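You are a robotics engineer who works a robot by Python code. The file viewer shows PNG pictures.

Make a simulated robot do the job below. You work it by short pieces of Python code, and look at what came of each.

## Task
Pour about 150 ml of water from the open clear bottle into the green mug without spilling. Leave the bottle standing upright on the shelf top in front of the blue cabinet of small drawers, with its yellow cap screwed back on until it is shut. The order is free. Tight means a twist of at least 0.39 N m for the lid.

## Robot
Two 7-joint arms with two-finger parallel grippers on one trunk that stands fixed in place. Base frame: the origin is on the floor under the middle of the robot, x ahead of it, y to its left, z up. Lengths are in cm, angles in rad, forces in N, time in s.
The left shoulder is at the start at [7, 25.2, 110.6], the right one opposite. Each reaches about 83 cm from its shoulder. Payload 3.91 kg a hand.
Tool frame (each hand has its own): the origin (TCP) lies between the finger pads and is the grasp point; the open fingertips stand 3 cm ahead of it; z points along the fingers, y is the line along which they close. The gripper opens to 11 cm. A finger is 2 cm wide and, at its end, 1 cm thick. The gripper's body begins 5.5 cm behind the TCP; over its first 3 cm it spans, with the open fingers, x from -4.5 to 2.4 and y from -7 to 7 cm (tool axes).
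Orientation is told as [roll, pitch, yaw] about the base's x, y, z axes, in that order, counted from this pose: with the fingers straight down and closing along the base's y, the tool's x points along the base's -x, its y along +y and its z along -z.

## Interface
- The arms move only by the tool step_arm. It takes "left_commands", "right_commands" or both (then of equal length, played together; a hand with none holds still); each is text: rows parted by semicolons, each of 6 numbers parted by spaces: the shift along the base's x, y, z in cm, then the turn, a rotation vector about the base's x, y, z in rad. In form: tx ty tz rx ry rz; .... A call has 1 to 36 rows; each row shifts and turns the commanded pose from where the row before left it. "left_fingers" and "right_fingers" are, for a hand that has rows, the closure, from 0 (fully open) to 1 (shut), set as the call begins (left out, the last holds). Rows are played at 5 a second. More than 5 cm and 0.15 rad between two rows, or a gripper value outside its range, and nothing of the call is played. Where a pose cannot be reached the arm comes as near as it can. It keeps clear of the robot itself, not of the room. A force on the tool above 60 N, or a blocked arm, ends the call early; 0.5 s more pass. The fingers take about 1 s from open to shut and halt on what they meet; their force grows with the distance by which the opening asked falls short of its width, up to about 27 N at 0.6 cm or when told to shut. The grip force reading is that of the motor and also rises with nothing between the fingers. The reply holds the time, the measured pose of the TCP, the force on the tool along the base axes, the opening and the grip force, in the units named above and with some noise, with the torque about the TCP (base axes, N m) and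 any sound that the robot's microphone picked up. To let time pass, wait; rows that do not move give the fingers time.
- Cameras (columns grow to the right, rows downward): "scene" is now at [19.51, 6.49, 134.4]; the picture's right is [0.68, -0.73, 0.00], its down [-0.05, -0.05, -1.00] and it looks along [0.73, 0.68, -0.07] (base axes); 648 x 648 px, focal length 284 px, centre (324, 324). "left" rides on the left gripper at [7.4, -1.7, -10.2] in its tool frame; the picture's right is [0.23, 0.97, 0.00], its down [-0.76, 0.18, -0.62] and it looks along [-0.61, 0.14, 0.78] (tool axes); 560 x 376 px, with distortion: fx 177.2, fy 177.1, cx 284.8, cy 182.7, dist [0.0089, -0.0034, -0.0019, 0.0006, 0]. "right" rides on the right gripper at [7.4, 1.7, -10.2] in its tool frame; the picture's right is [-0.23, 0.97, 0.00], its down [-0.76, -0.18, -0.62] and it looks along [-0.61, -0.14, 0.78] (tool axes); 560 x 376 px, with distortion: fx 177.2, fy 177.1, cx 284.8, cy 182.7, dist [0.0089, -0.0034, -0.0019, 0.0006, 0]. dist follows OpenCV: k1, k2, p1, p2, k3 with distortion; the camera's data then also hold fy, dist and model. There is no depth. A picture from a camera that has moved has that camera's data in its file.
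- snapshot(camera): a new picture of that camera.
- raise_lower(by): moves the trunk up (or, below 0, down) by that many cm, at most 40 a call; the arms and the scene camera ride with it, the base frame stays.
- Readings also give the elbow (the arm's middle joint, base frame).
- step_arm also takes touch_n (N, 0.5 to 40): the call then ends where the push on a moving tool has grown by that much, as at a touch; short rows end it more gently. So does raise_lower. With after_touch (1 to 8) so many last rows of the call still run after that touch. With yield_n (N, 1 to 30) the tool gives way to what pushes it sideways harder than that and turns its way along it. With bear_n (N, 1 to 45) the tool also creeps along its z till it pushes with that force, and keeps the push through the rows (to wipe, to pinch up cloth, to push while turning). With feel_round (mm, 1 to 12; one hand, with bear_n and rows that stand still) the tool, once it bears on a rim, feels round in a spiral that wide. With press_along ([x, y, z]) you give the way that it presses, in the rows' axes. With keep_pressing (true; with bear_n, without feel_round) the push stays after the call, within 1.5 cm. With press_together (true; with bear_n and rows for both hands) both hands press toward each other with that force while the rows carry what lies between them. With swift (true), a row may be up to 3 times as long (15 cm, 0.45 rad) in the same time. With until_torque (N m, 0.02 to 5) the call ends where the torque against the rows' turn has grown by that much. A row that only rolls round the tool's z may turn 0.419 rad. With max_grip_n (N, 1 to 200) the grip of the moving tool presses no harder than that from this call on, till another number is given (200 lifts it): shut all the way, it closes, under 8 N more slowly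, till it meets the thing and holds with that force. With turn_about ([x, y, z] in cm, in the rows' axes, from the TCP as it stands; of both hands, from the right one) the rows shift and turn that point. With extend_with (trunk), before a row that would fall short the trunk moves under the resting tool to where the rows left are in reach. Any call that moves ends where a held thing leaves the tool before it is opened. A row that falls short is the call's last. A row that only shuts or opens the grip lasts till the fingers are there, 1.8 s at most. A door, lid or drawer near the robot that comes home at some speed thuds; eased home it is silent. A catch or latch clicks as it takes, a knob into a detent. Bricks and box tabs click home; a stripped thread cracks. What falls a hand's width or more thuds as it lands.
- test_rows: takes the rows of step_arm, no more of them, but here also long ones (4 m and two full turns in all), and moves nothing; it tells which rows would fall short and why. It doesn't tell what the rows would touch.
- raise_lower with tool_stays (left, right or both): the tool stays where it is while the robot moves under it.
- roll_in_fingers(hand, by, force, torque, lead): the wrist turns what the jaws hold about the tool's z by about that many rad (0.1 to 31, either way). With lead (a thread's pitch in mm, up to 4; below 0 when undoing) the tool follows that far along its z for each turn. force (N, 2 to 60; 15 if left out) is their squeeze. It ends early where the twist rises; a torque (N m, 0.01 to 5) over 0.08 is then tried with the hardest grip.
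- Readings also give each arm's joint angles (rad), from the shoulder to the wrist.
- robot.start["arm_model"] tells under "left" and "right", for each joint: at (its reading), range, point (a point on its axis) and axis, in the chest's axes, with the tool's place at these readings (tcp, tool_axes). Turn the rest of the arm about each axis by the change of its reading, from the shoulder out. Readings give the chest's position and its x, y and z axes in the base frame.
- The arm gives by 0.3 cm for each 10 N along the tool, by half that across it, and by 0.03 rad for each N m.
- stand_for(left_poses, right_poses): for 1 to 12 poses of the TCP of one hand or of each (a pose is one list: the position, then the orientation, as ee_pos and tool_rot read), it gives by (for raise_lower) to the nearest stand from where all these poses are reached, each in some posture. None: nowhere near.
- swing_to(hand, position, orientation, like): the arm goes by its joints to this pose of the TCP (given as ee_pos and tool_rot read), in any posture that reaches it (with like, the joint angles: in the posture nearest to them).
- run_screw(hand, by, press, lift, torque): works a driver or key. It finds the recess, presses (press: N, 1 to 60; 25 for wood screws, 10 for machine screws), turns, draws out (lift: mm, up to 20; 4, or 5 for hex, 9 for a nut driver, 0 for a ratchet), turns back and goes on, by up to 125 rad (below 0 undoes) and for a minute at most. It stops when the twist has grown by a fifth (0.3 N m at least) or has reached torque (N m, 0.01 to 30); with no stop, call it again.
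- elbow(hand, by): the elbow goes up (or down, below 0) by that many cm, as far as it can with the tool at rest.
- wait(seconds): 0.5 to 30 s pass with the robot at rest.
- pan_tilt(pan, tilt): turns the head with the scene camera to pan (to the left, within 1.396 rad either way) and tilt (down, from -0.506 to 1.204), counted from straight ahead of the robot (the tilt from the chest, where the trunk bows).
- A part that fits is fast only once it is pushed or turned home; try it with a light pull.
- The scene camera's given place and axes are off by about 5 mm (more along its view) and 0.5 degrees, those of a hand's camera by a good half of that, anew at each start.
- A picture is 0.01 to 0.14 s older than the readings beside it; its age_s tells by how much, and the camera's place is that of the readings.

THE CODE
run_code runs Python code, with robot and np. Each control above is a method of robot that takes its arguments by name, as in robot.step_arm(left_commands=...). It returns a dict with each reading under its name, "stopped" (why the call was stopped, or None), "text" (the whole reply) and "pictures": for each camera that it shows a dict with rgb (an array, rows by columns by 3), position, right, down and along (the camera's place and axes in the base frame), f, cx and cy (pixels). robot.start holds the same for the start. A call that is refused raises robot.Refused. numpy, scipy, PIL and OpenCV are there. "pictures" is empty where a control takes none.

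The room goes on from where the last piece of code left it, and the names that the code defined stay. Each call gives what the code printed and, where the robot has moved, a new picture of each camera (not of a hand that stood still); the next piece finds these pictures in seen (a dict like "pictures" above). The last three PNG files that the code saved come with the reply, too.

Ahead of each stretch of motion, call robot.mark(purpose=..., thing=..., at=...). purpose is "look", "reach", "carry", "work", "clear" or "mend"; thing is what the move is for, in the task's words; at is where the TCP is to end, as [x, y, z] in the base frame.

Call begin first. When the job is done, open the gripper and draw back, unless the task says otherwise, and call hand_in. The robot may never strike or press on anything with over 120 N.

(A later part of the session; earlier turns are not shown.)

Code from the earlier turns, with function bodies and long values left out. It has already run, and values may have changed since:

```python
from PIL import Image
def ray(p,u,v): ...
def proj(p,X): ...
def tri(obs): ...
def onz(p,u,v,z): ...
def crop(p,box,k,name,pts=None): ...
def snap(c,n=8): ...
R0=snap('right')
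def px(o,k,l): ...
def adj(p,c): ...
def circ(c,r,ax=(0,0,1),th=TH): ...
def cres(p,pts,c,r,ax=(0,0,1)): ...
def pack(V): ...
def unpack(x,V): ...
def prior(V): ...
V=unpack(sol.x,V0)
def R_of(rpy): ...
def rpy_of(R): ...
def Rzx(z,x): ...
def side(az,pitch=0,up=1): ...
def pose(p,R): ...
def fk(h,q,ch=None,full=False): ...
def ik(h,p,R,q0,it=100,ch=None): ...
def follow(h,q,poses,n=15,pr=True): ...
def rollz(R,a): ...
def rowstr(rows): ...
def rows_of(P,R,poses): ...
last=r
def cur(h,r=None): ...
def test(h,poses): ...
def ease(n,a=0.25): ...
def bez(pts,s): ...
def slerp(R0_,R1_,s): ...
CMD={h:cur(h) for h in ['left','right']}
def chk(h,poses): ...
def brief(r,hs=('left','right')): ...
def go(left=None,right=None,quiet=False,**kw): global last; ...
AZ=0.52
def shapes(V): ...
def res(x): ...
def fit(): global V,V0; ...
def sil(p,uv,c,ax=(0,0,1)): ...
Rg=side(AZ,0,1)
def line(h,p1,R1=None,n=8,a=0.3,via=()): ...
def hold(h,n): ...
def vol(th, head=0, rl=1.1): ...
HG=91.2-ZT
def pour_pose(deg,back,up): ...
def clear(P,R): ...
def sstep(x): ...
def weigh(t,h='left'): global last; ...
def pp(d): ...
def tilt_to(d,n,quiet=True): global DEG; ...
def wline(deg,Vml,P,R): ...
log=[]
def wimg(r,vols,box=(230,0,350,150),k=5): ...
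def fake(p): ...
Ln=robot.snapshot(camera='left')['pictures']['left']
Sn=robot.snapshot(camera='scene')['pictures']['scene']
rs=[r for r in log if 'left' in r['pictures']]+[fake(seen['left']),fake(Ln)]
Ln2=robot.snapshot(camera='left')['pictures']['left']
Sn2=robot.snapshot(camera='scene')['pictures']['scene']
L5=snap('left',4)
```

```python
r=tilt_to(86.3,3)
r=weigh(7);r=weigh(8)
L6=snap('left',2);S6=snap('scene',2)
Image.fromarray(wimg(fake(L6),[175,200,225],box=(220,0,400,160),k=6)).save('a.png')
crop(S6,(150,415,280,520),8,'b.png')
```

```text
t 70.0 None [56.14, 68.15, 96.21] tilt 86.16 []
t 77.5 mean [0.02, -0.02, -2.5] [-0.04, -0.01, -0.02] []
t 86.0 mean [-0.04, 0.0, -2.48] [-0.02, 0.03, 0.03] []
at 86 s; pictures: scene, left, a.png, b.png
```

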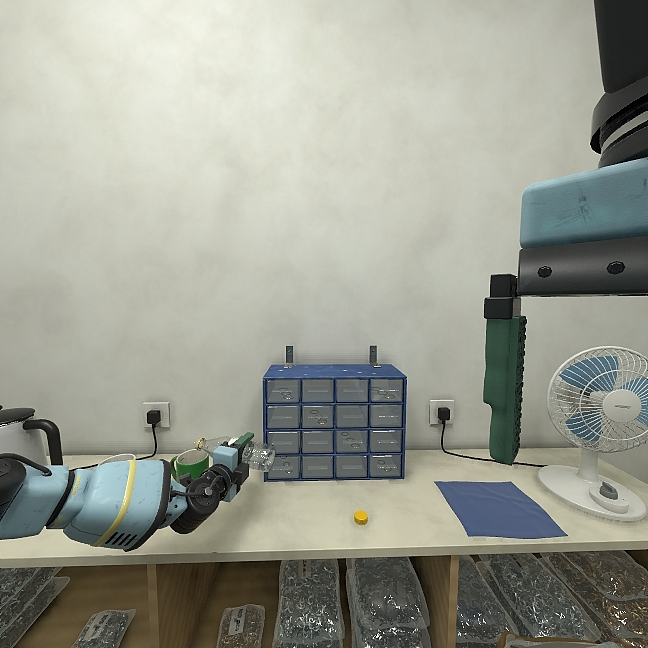

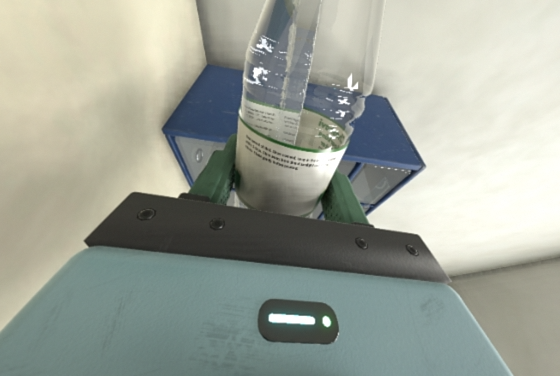

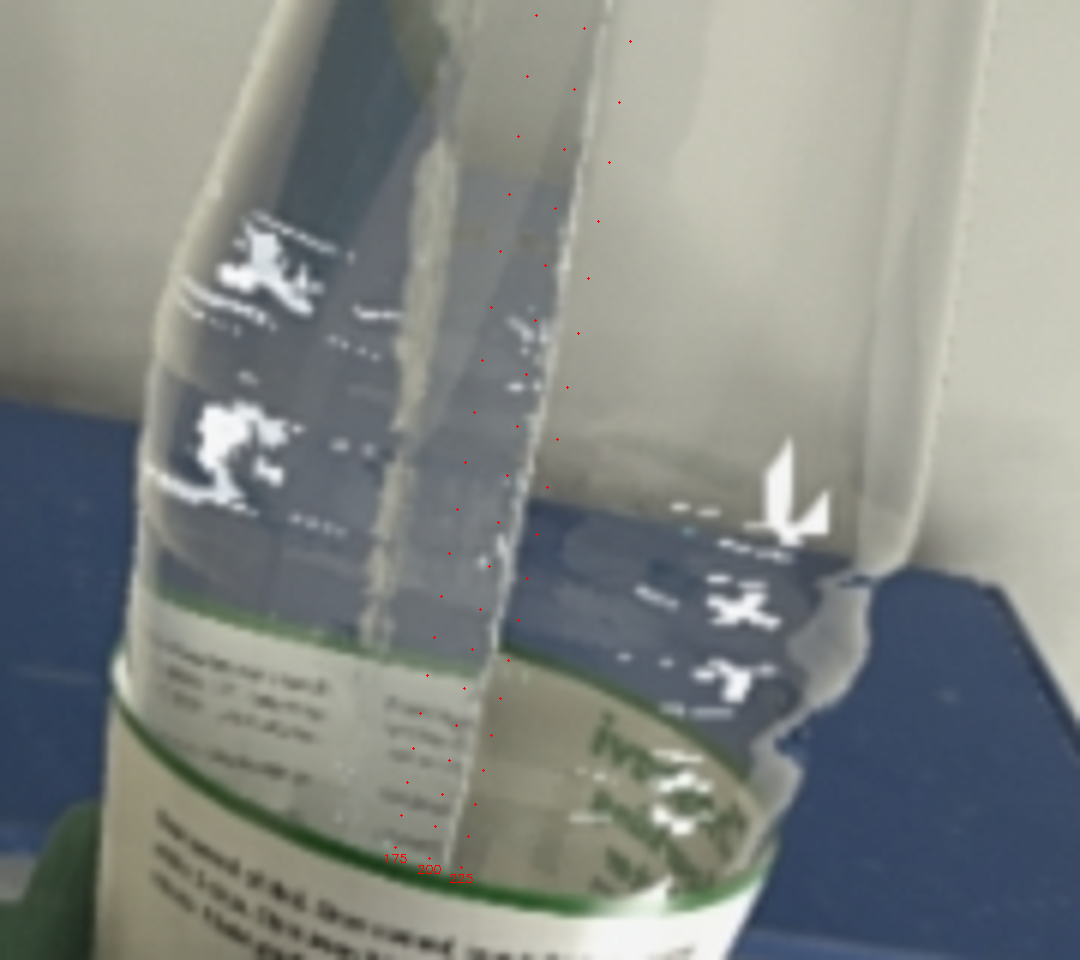

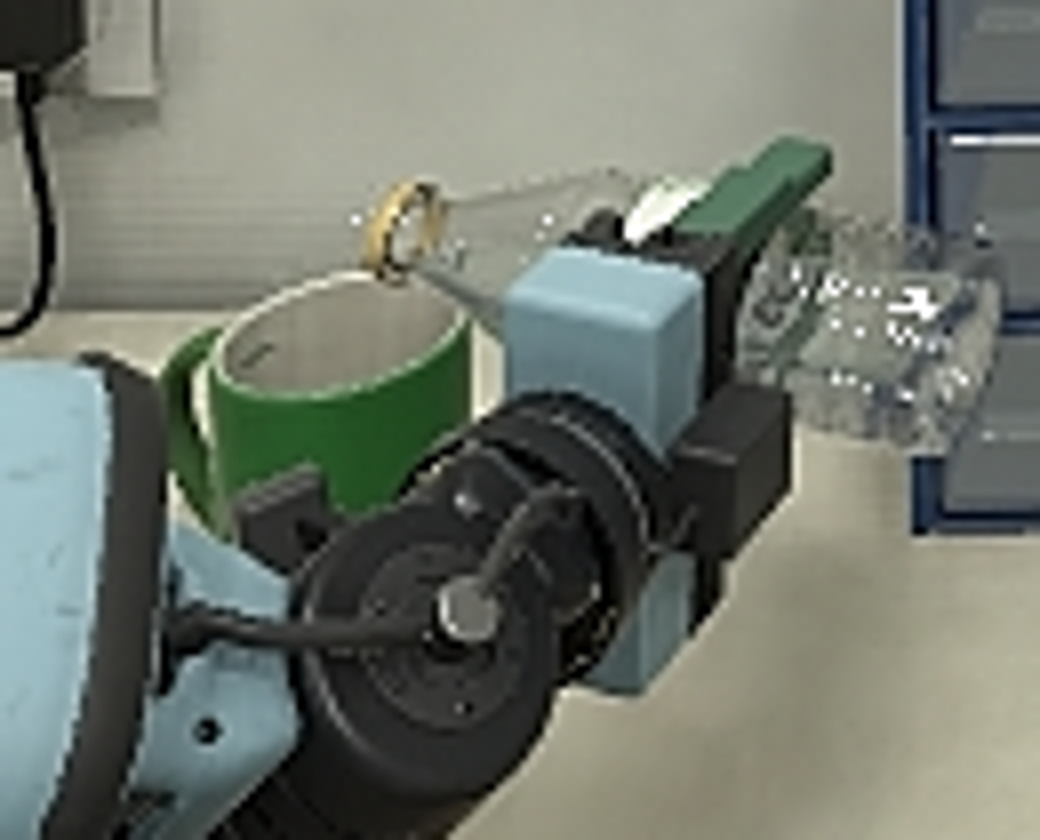

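```python
qL=last['left_joint angles'];qR=last['right_joint angles']
HO=np.array([50,17,86.]);AL=-1.25;AR=1.75;HR=11.2
print('left')
q1=follow('left',qL,[([58,58,96],side(AZ,0,1)),([57,38,96],side(-0.3,0,1)),(HO+[0,0,HG],side(AL,0,1))])
dl=np.array([np.cos(AL),np.sin(AL),0]);dr=np.array([np.cos(AR),np.sin(AR),0])
def down(xaz,tilt=0,taz=0.26):
    return Rzx([np.sin(tilt)*np.cos(taz),np.sin(tilt)*np.sin(taz),-np.cos(tilt)],[np.cos(xaz),np.sin(xaz),0])
for xaz in [0.26,0.26-np.pi]:
    print('xaz',xaz)
    q2=follow('left',q1,[(HO+[0,0,HG]-9*dl,side(AL,0,1)),([70.2,42.2,87.3],down(xaz,0.25)),([55,25,112],down(xaz,0.25)),(HO+[0,0,23.5],down(xaz,0.25))])
print('right')
for sg in [1,-1,0]:
    Pr=CMD['right'][0];Pq=HO+[0,0,HR]-12*dr
    pr_=[(bez([Pr,Pr+[12,-8,-6],Pq+[0,-8,4],Pq],s),rollz(side(AR*s,(np.pi/2-1e-4)*(1-s),-1),sg*np.pi*s)) for s in ease(30,0.2)]
    chk('right',pr_);follow('right',qR,pr_[4::5],n=5)
```

```text
left
[58. 58. 96.] [-0.385  1.998  0.197  1.822 -0.332 -1.148 -0.698] 0.0 elbow [ 20.  55. 117.]
[57. 38. 96.] [-0.368  1.994  0.198  2.009 -1.082 -0.839 -0.379] 0.0 elbow [ 20.  55. 117.]
[50.  17.  93.3] [-0.628  2.387  0.338  1.911 -1.906 -0.998  0.22 ] 0.0 elbow [ 31.  47. 118.]
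xaz 0.26
[47.162 25.541 93.3  ] [-0.488  2.262  0.098  1.892 -2.094 -1.144  0.319] 0.0 elbow [ 27.  51. 120.]
[70.2 42.2 87.3] [-0.633  2.566 -0.201  1.108 -2.862 -0.629  3.002] 0.765 elbow [ 33.  44. 119.]
[ 55.  25. 112.] [ 0.19   2.566 -0.076  1.819 -2.862 -0.678  3.002] 0.77 elbow [ 19.  44. 136.]
[ 50.   17.  109.5] [ 0.306  2.566  0.064  2.04  -2.862 -0.513  3.002] 0.794 elbow [ 16.  43. 137.]
xaz -2.8815926535897933
[47.162 25.541 93.3  ] [-0.488  2.262  0.098  1.892 -2.094 -1.144  0.319] 0.0 elbow [ 27.  51. 120.]
[70.2 42.2 87.3] [-0.637  2.566 -0.188  1.089 -2.862 -0.641 -0.07 ] 0.79 elbow [ 33.  44. 119.]
[ 55.  25. 112.] [ 0.155  2.566 -0.005  1.649 -2.862 -0.901  0.292] 0.96 elbow [ 20.  43. 136.]
[ 50.   17.  109.5] [ 0.243  2.566  0.147  1.832 -2.862 -0.834  0.455] 1.035 elbow [ 17.  43. 137.]
right
right 30 max 1.73 0.141 every row is in reach
[ 40.03    0.911 126.539] [ 2.665  0.12  -1.178  1.431  1.962 -2.001  1.644] 0.0 elbow [ 34. -26. 130.]
[ 45.168  -1.446 120.093] [ 2.242  0.215 -0.889  1.793  1.452 -1.989  1.929] 0.0 elbow [ 39. -30. 118.]
[ 48.744  -1.804 112.38 ] [ 1.638  0.088 -0.492  2.041  0.939 -1.976  1.929] 0.0 elbow [ 38. -27.  99.]
[ 50.954  -0.34  104.894] [ 1.171 -0.334 -0.051  2.02   0.704 -1.931  1.673] 0.0 elbow [ 29. -14.  88.]
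[51.994  2.768 99.132] [ 1.064 -0.368  0.069  1.722  1.068 -1.784  1.87 ] 0.0 elbow [ 26. -13.  86.]
[52.139  5.192 97.2  ] [ 1.093 -0.371  0.086  1.468  1.273 -1.774  2.035] 0.0 elbow [ 27. -13.  86.]
right 30 max 1.73 0.199 right hand would fall short: row 24, 25, 26, 27, 28, 29, 30 (row 24: joint 7 at its end (1 is at the shoulder); short by 1.3 cm and 0.175 rad; another posture of the arm reaches the last pose; with extend_with the robot looks for a place from which the rows are in reach)
[ 40.03    0.911 126.539] [ 2.662  0.119 -1.174  1.431  1.959 -2.004  0.952] 0.0 elbow [ 34. -26. 130.]
[ 45.168  -1.446 120.093] [ 2.238  0.212 -0.883  1.793  1.448 -1.995  0.01 ] 0.0 elbow [ 39. -30. 118.]
[ 48.744  -1.804 112.38 ] [ 1.638  0.088 -0.492  2.041  0.939 -1.976 -1.213] 0.0 elbow [ 38. -27.  99.]
[ 50.954  -0.34  104.894] [ 1.179 -0.241 -0.115  2.02   0.784 -1.863 -2.615] 0.0 elbow [ 29. -17.  87.]
[51.994  2.768 99.132] [ 1.123  0.389 -0.571  1.75   1.65  -0.993 -3.002] 0.697 elbow [ 27. -36.  86.]
[52.139  5.192 97.2  ] [ 0.95   0.07  -0.354  1.516  1.711 -1.316 -3.002] 1.401 elbow [ 24. -26.  82.]
right 30 max 1.73 0.092 every row is in reach
[ 40.03    0.911 126.539] [ 2.663  0.12  -1.176  1.431  1.96  -2.002  1.298] 0.0 elbow [ 34. -26. 130.]
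[ 45.168  -1.446 120.093] [ 2.24   0.214 -0.886  1.793  1.45  -1.992  0.97 ] 0.0 elbow [ 39. -30. 118.]
[ 48.744  -1.804 112.38 ] [ 1.638  0.088 -0.492  2.041  0.938 -1.976  0.358] 0.0 elbow [ 38. -27.  99.]
[ 50.954  -0.34  104.894] [ 1.173 -0.31  -0.068  2.02   0.726 -1.914 -0.489] 0.0 elbow [ 29. -15.  87.]
[51.994  2.768 99.132] [ 1.062 -0.346  0.049  1.722  1.088 -1.764 -0.914] 0.0 elbow [ 26. -14.  85.]
[52.139  5.192 97.2  ] [ 1.091 -0.351  0.061  1.468  1.297 -1.753 -1.1  ] 0.0 elbow [ 27. -14.  86.]
at 86 s; pictures: scene
```

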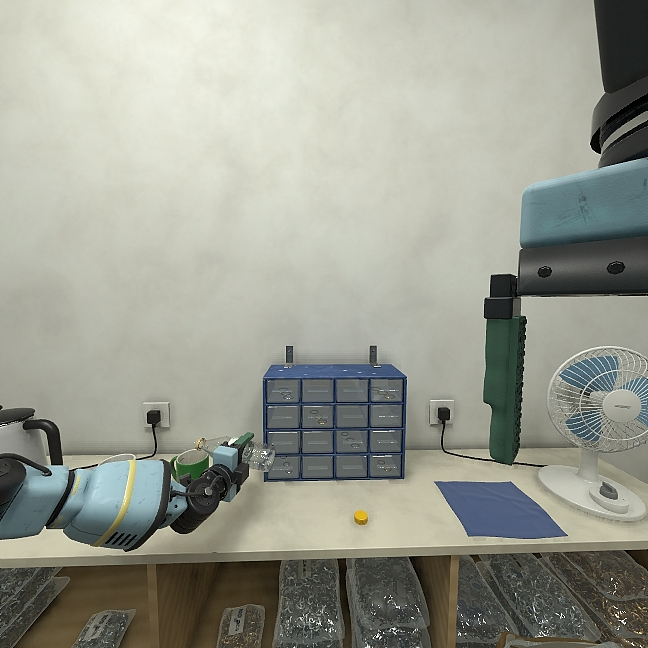

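```python
r=tilt_to(86.7,2)
r=weigh(3.5)
Pb,_=pp(62);Pu=np.array([58,61,95.5])
path=[]
for s in ease(17,0.25):
    d=86.7*(1-s)
    if d>=62: path.append(pp(d))
    else:
        w=(62-d)/62;path.append((Pb+(Pu-Pb)*w**1.4,rollz(Rg,-np.radians(d))))
robot.mark(purpose='carry',thing='open clear bottle',at=[46,26,86+HG])
r=go(left=path)
L7=snap('left',4);S7=snap('scene',6);P7,R7=cur('left')
La=adj(L7,V['left'])
crop(L7,(220,60,380,220),6,'a.png',np.concatenate([proj(La,circ([h-HG,0,0],3.1,(1,0,0))@R7.T+P7)[::4] for h in (7.5,11.27)]))
crop(S7,(140,410,330,560),6,'b.png')
```

```text
t 86.7 None [56.09, 68.19, 96.28] tilt 86.62 []
t 90.8 mean [-0.08, -0.03, -2.44] [0.02, 0.0, 0.0] []
t 95.1 stopped None
   left_ee_pos: [58.03, 61.2, 95.57]
   left_tool_rot: [1.445, 1.565, -1.175]
   left_contact_force: [0.1, 0.3, -2.2]
   left_ft_torque: [-0.04, 0.02, 0.0]
   left_grip_width: 6.1
   left_gripper_force: 20.8
   left_joint angles: [-0.382, 1.97, 0.175, 1.737, -0.386, -1.068, -0.642]
   left_elbow: [19.15, 55.81, 116.99]
   left joints allow a turn about the tool's z of: [2.967, -4.014]
   chest position: [5.34, 0.06, 111.54]
at 95 s; pictures: scene, left, a.png, b.png
```

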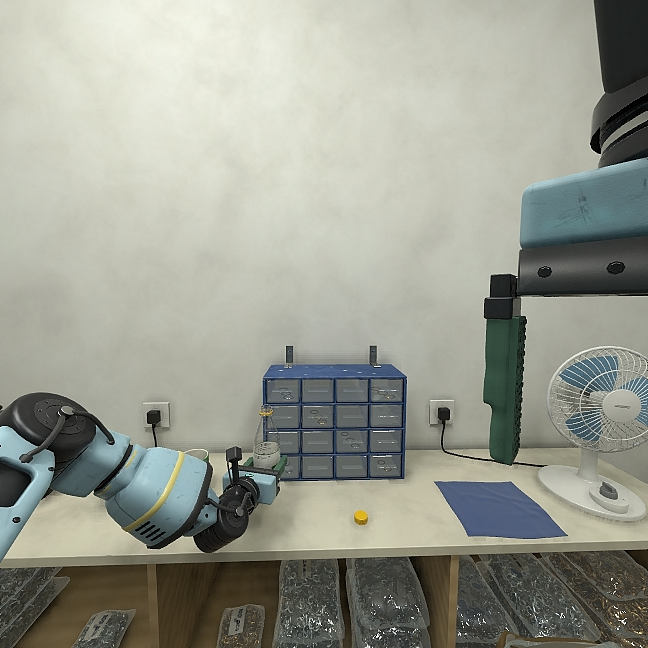

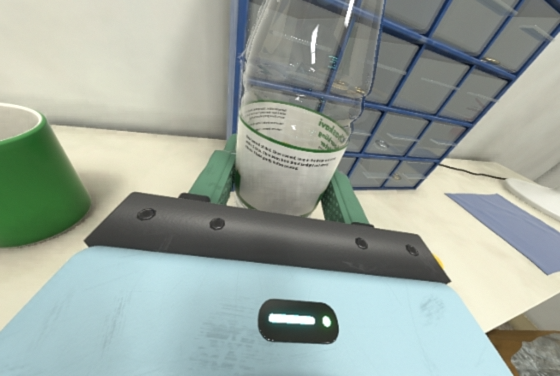

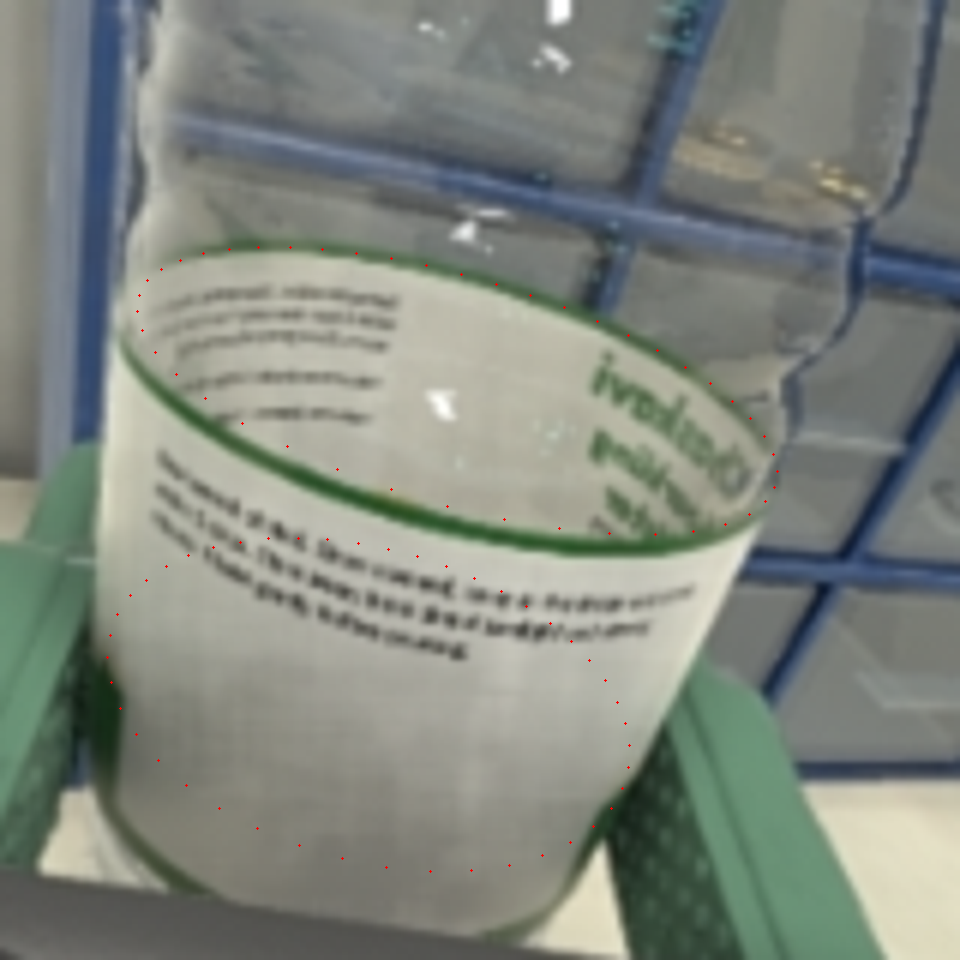

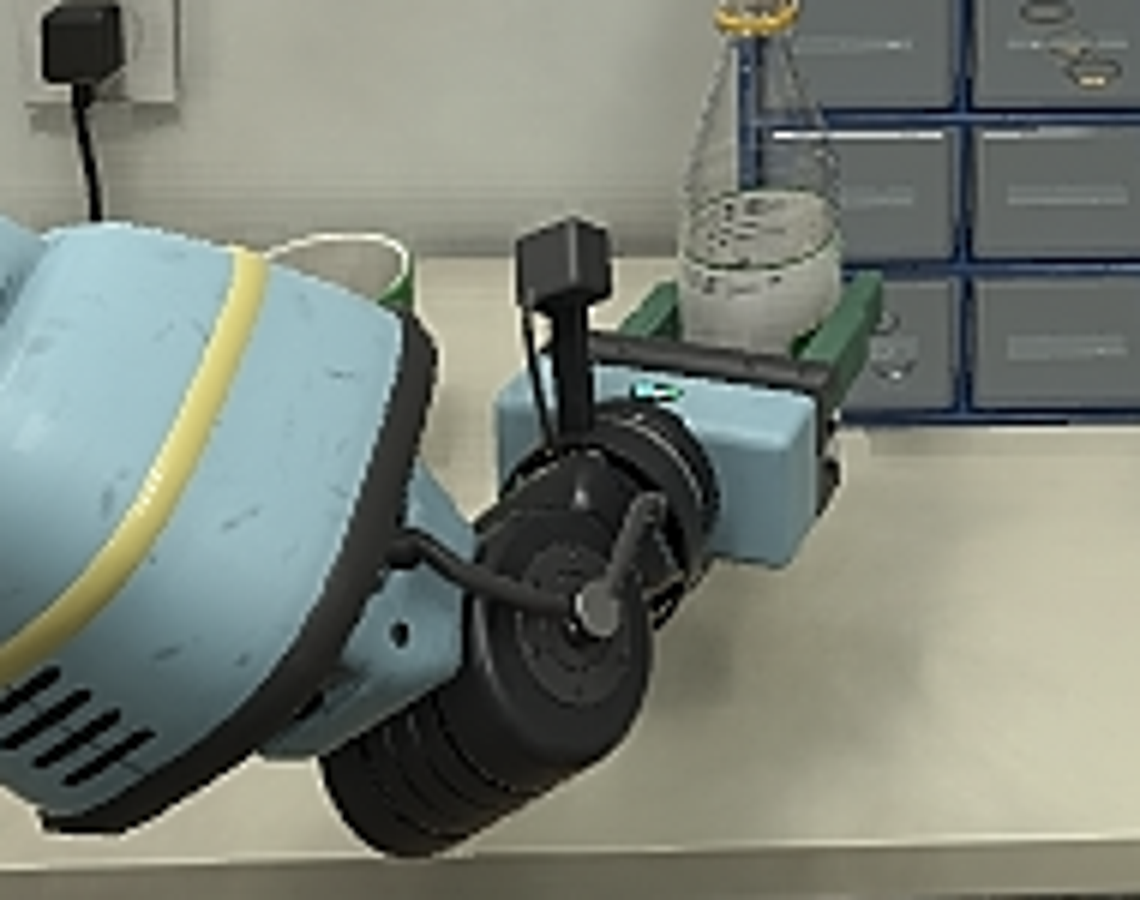

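```python
qL=last['left_joint angles'];qR=last['right_joint angles']
HO=np.array([47,26,86.5]);AL=-1.19;AR=1.62;HR=11.3
dl=np.array([np.cos(AL),np.sin(AL),0]);dr=np.array([np.cos(AR),np.sin(AR),0])
Pr=CMD['right'][0];Pq=HO+[0,0,HR]-11*dr
N=30
pr_=[(bez([Pr,Pr+[14,-4,-6],Pq+[3,-8,4],Pq],s),rollz(side(AR*s,(np.pi/2-1e-4)*(1-s),-1),np.pi*s)) for s in ease(N,0.2)]
Pl=CMD['left'][0]
pl_=[(bez([Pl,[57,45,96],HO+[0,0,HG]],s),side(AZ+(AL-AZ)*s,0,1)) for s in ease(N,0.25)]
chk('right',pr_);qR2=follow('right',qR,pr_[4::5]+[(HO+[0,0,HR],side(AR,0,1))],n=5)
chk('left',pl_);qL2=follow('left',qL,pl_[4::5],n=5)
print(robot.test_rows(left_commands=rowstr(rows_of(*CMD['left'],pl_+pl_[-1:]*3)),right_commands=rowstr(rows_of(*CMD['right'],pr_+[(Pq+dr*d,side(AR,0,1)) for d in (4,8,11)])))['text'])
```

```text
right 30 max 1.67 0.14 every row is in reach
[ 40.496   2.292 126.559] [ 2.667  0.076 -1.184  1.377  1.941 -2.001  1.641] 0.0 elbow [ 34. -25. 130.]
[ 45.611   2.508 120.227] [ 2.263  0.101 -0.918  1.692  1.385 -1.988  1.964] 0.0 elbow [ 40. -26. 118.]
[ 48.321   4.607 112.68 ] [ 1.678 -0.066 -0.601  1.955  0.771 -1.973  2.018] 0.0 elbow [ 38. -21. 100.]
[ 49.094   8.071 105.361] [ 1.14  -0.363 -0.338  2.015  0.525 -1.741  1.875] 0.0 elbow [ 27. -12.  87.]
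[48.404 12.386 99.712] [ 0.943 -0.371 -0.281  1.825  0.921 -1.444  2.041] 0.0 elbow [ 23. -12.  84.]
[47.541 15.013 97.8  ] [ 0.933 -0.374 -0.278  1.633  1.197 -1.378  2.15 ] 0.0 elbow [ 22. -12.  84.]
[47.  26.  97.8] [ 1.089 -0.383 -0.571  1.361  1.281 -1.008  2.135] 0.0 elbow [ 26. -11.  87.]
left 30 max 1.67 0.07 every row is in reach
[57.717 57.827 95.572] [-0.308  1.917  0.122  1.803 -0.565 -0.984 -0.609] 0.0 elbow [ 18.  56. 116.]
[56.614 51.24  95.559] [-0.17   1.816  0.034  1.879 -0.969 -0.783 -0.457] 0.0 elbow [ 15.  58. 115.]
[54.75  44.25  95.325] [-0.127  1.788 -0.003  1.912 -1.466 -0.676 -0.119] 0.0 elbow [ 14.  58. 115.]
[52.142 37.012 94.868] [-0.241  1.922  0.016  1.924 -1.827 -0.817  0.18 ] 0.0 elbow [ 17.  56. 117.]
[48.878 29.704 94.206] [-0.385  2.081  0.083  1.933 -2.035 -0.98   0.299] 0.0 elbow [ 22.  54. 119.]
[47.  26.  93.8] [-0.454  2.166  0.127  1.939 -2.113 -1.044  0.322] 0.0 elbow [ 24.  53. 119.]
every row is in reach
at 95 s; pictures: scene
```

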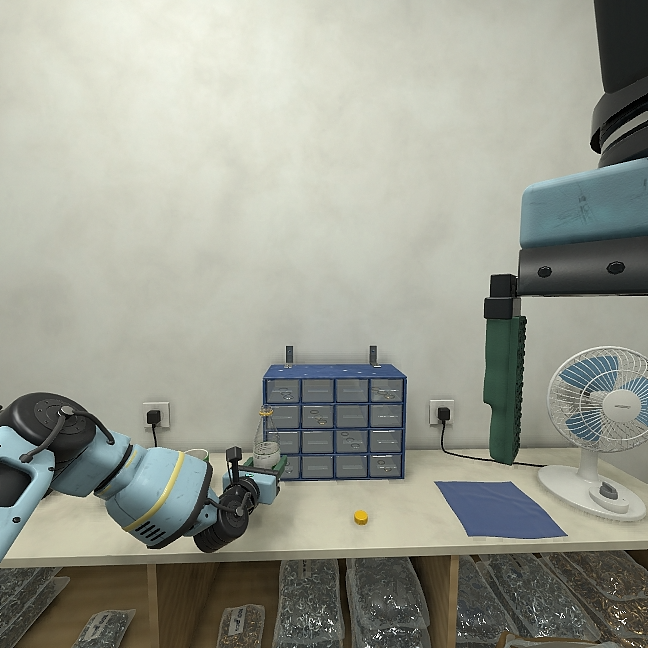

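```python
crop(R0,(0,0,330,230),4,'a.png')
print(onz(R0,196,54,0),onz(R0,185,122,0))
```

```text
[ 23.187 -51.538   0.   ] [ 60.237 -83.057   0.   ]
at 95 s; pictures: a.png
```

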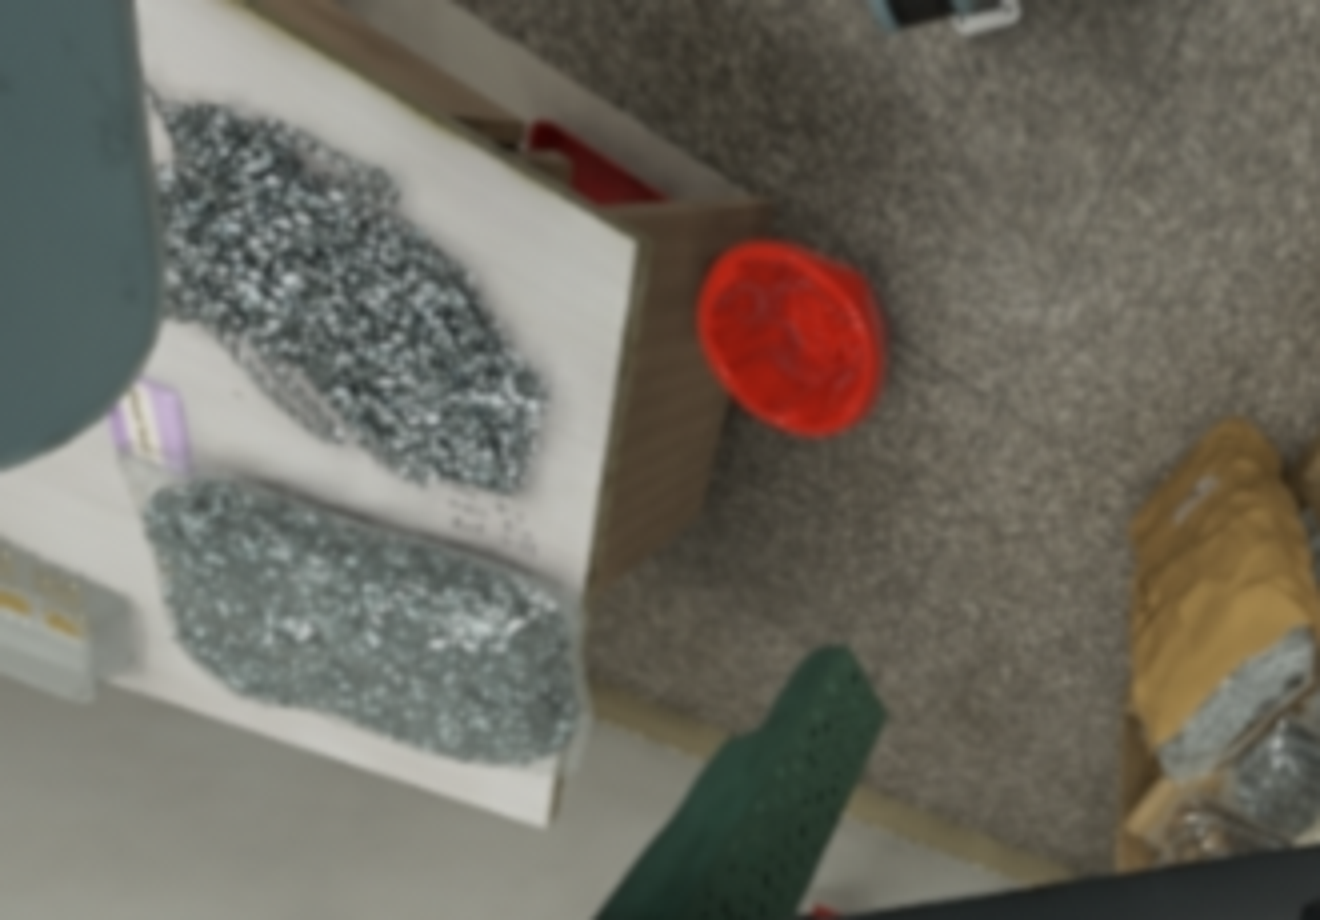

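```python
robot.mark(purpose='carry',thing='open clear bottle',at=[float(v) for v in HO+[0,0,HG]])
r=go(left=pl_,right=pr_,right_fingers=0.1)
S8=snap('scene');R8=snap('right');L8=snap('left',4)
crop(S8,(260,470,460,648),6,'a.png');crop(R8,(150,0,450,250),4,'b.png');crop(S8,(100,420,400,560),5,'c.png')
```

```text
t 101.8 stopped None
   left_ee_pos: [47.18, 26.18, 93.98]
   left_tool_rot: [-0.871, 1.567, 1.078]
   left_contact_force: [0.2, -0.9, -2.5]
   left_ft_torque: [0.02, 0.0, 0.02]
   left_grip_width: 6.1
   left_gripper_force: 20.1
   left_joint angles: [-0.452, 2.154, 0.141, 1.932, -2.133, -1.031, 0.342]
   left_elbow: [23.76, 52.9, 118.72]
   right_ee_pos: [47.53, 15.02, 97.77]
   right_tool_rot: [-2.658, 1.573, 2.105]
   right_contact_force: [-0.4, 0.3, -0.3]
   right_ft_torque: [-0.03, 0.02, -0.02]
   right_grip_width: 9.89
   right_gripper_force: 0.1
   right_joint angles: [1.386, 0.216, -1.056, 1.625, 1.958, -0.576, 2.136]
   right_elbow: [33.28, -29.74, 90.66]
   left joints allow a turn about the tool's z of: [3.84, -2.793]
   right joints allow a turn about the tool's z of: [1.396, -5.236]
   chest position: [5.34, 0.06, 111.55]
at 102 s; pictures: scene, right, left, a.png, b.png, c.png
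```

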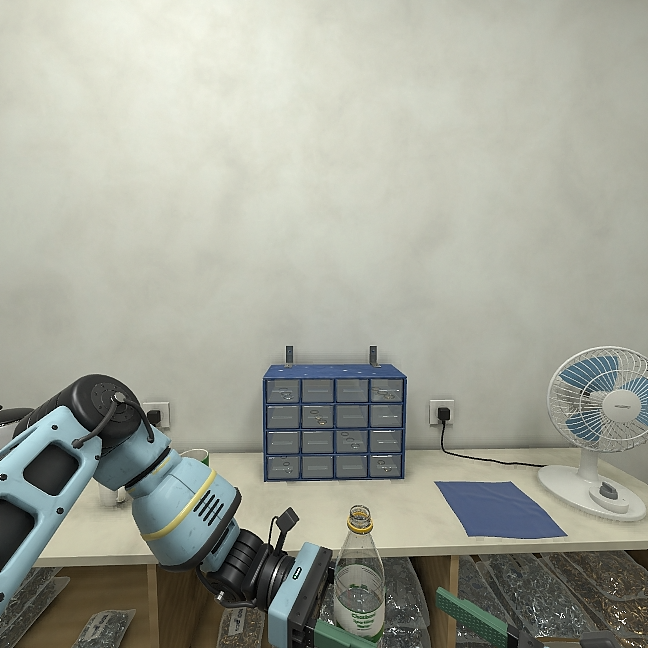

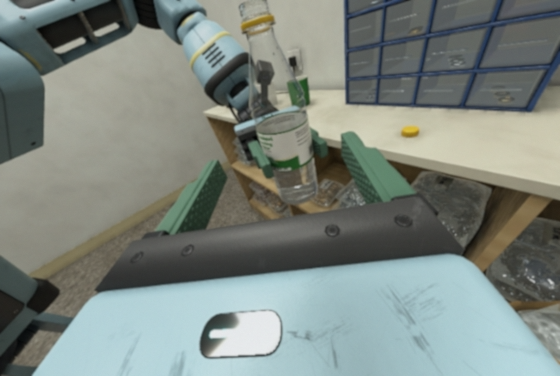

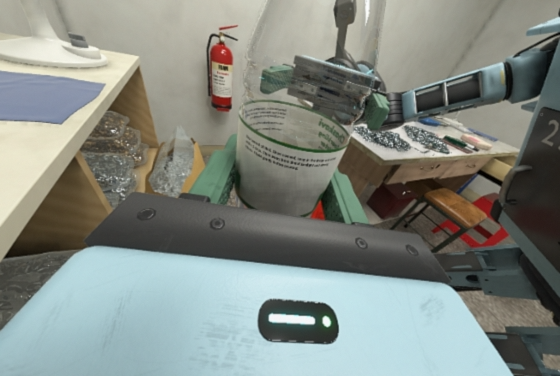

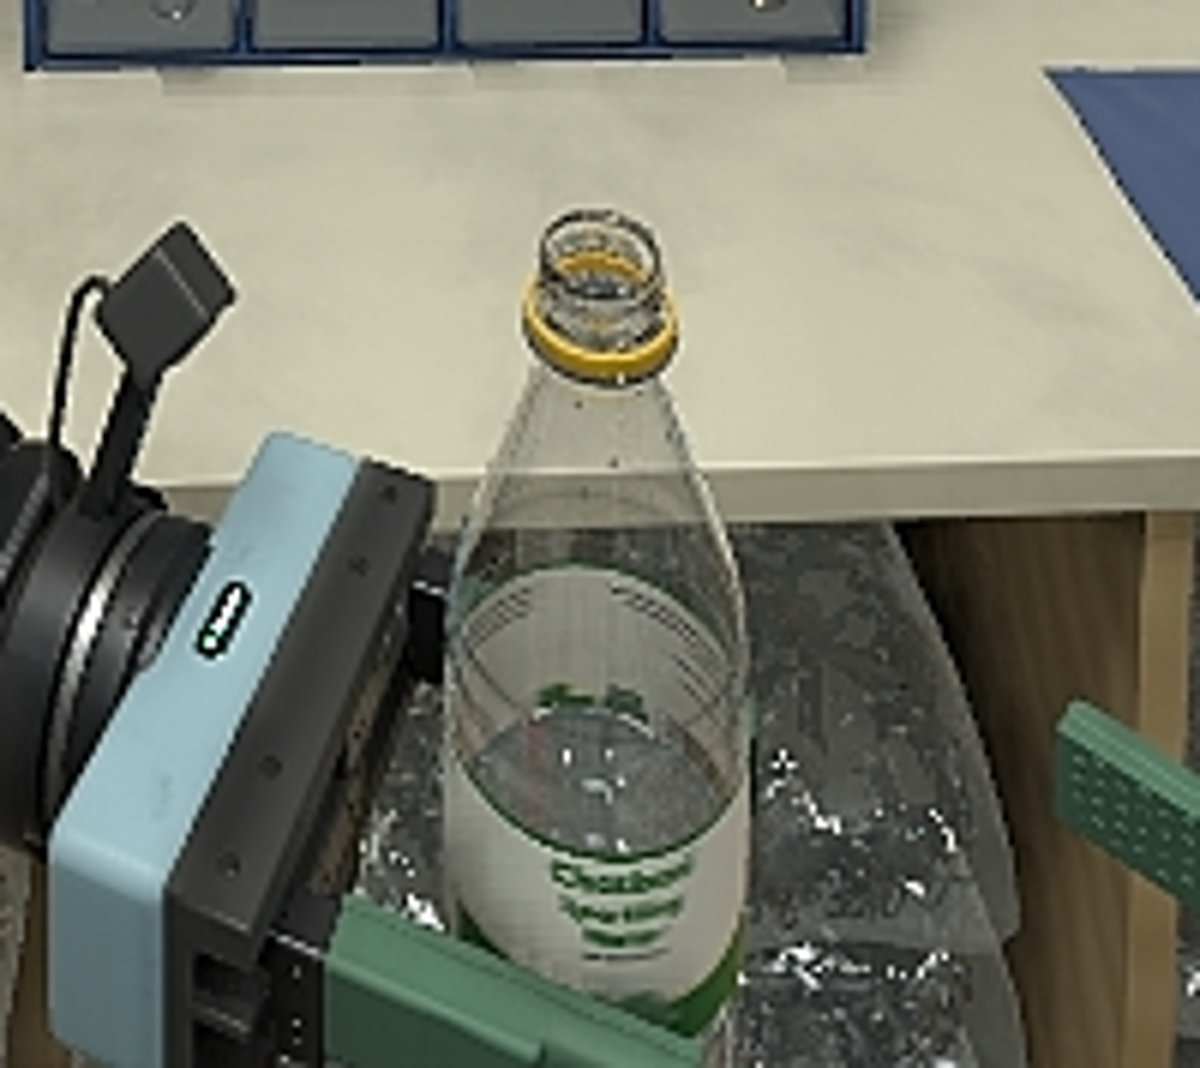

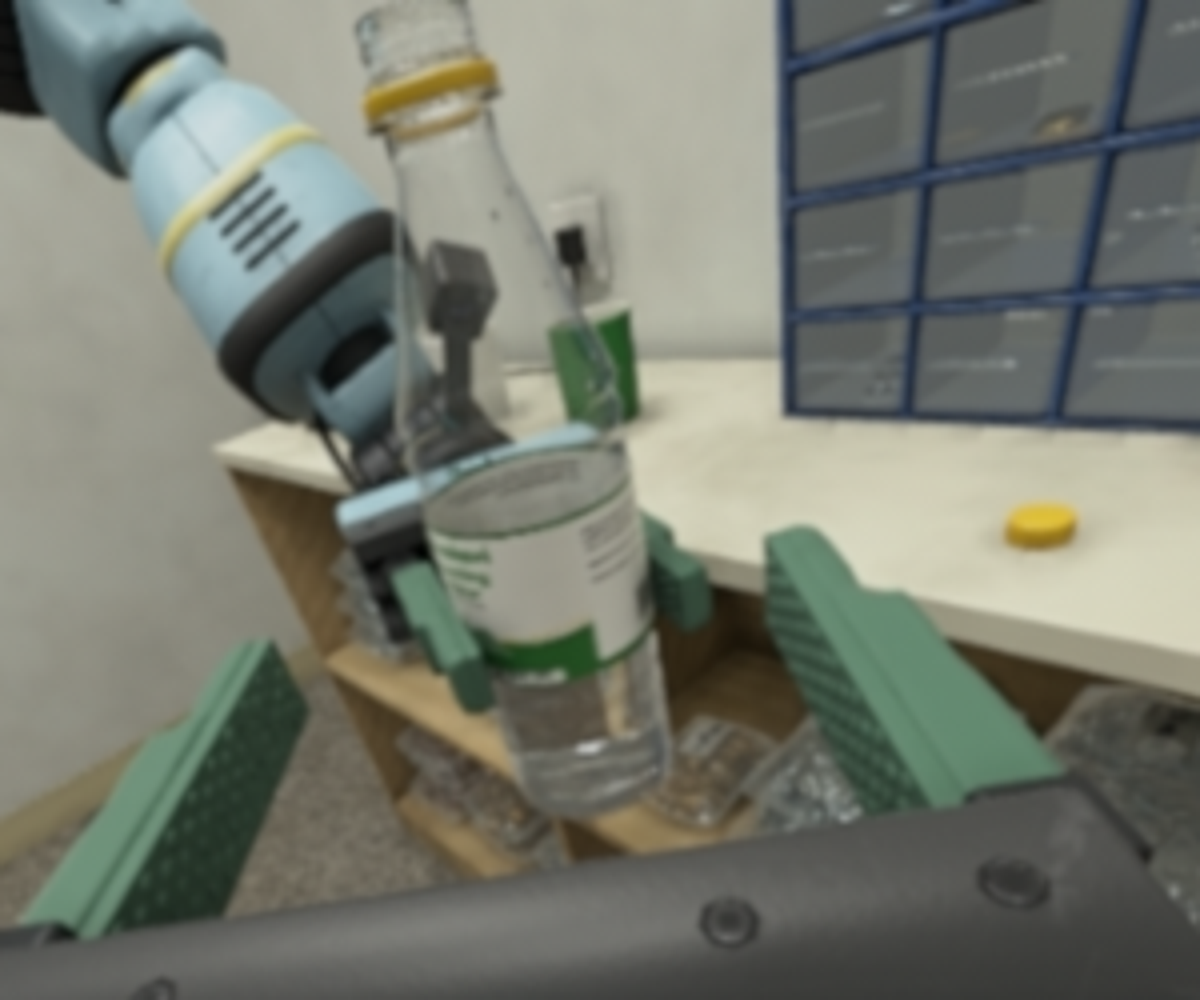

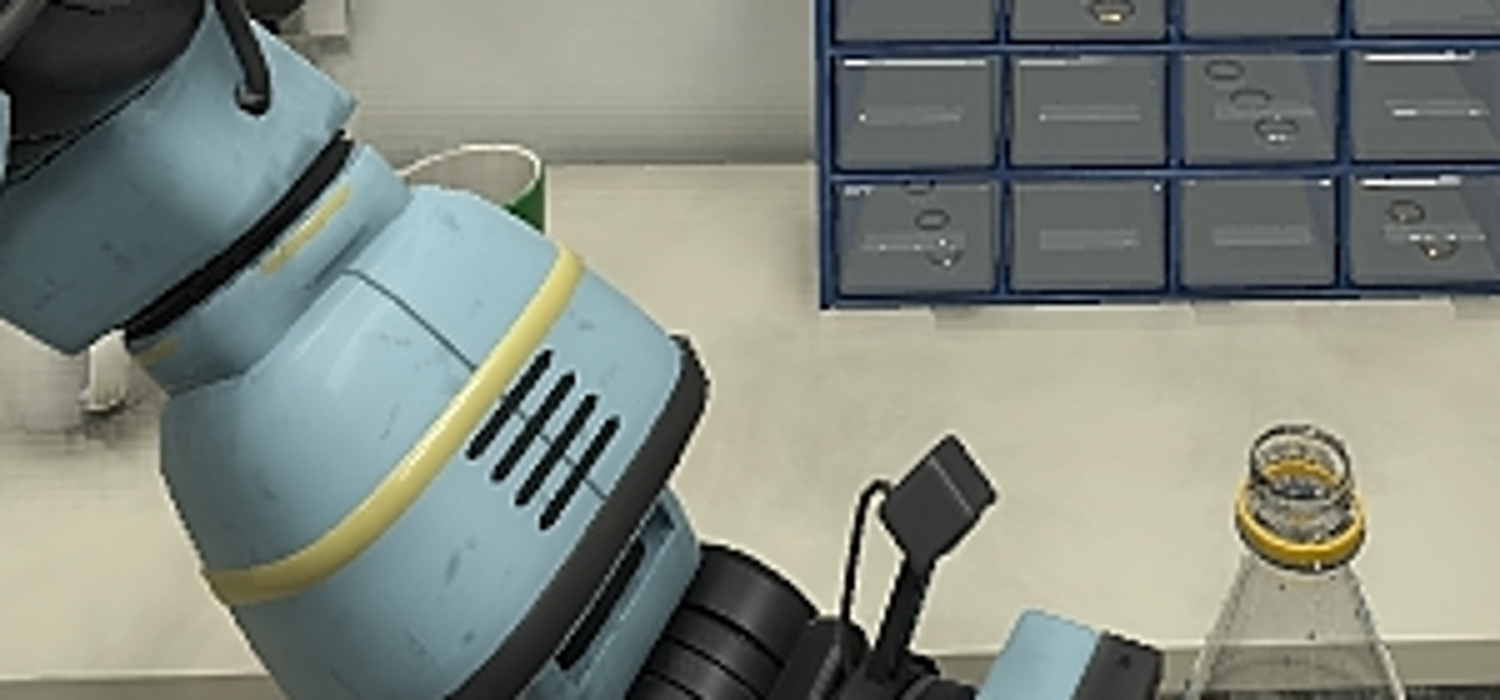

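```python
crop(S8,(340,498,380,542),24,'a.png');crop(R8,(228,0,288,50),18,'b.png');crop(R8,(395,118,425,145),24,'c.png')
```

```text
at 102 s; pictures: a.png, b.png, c.png
```

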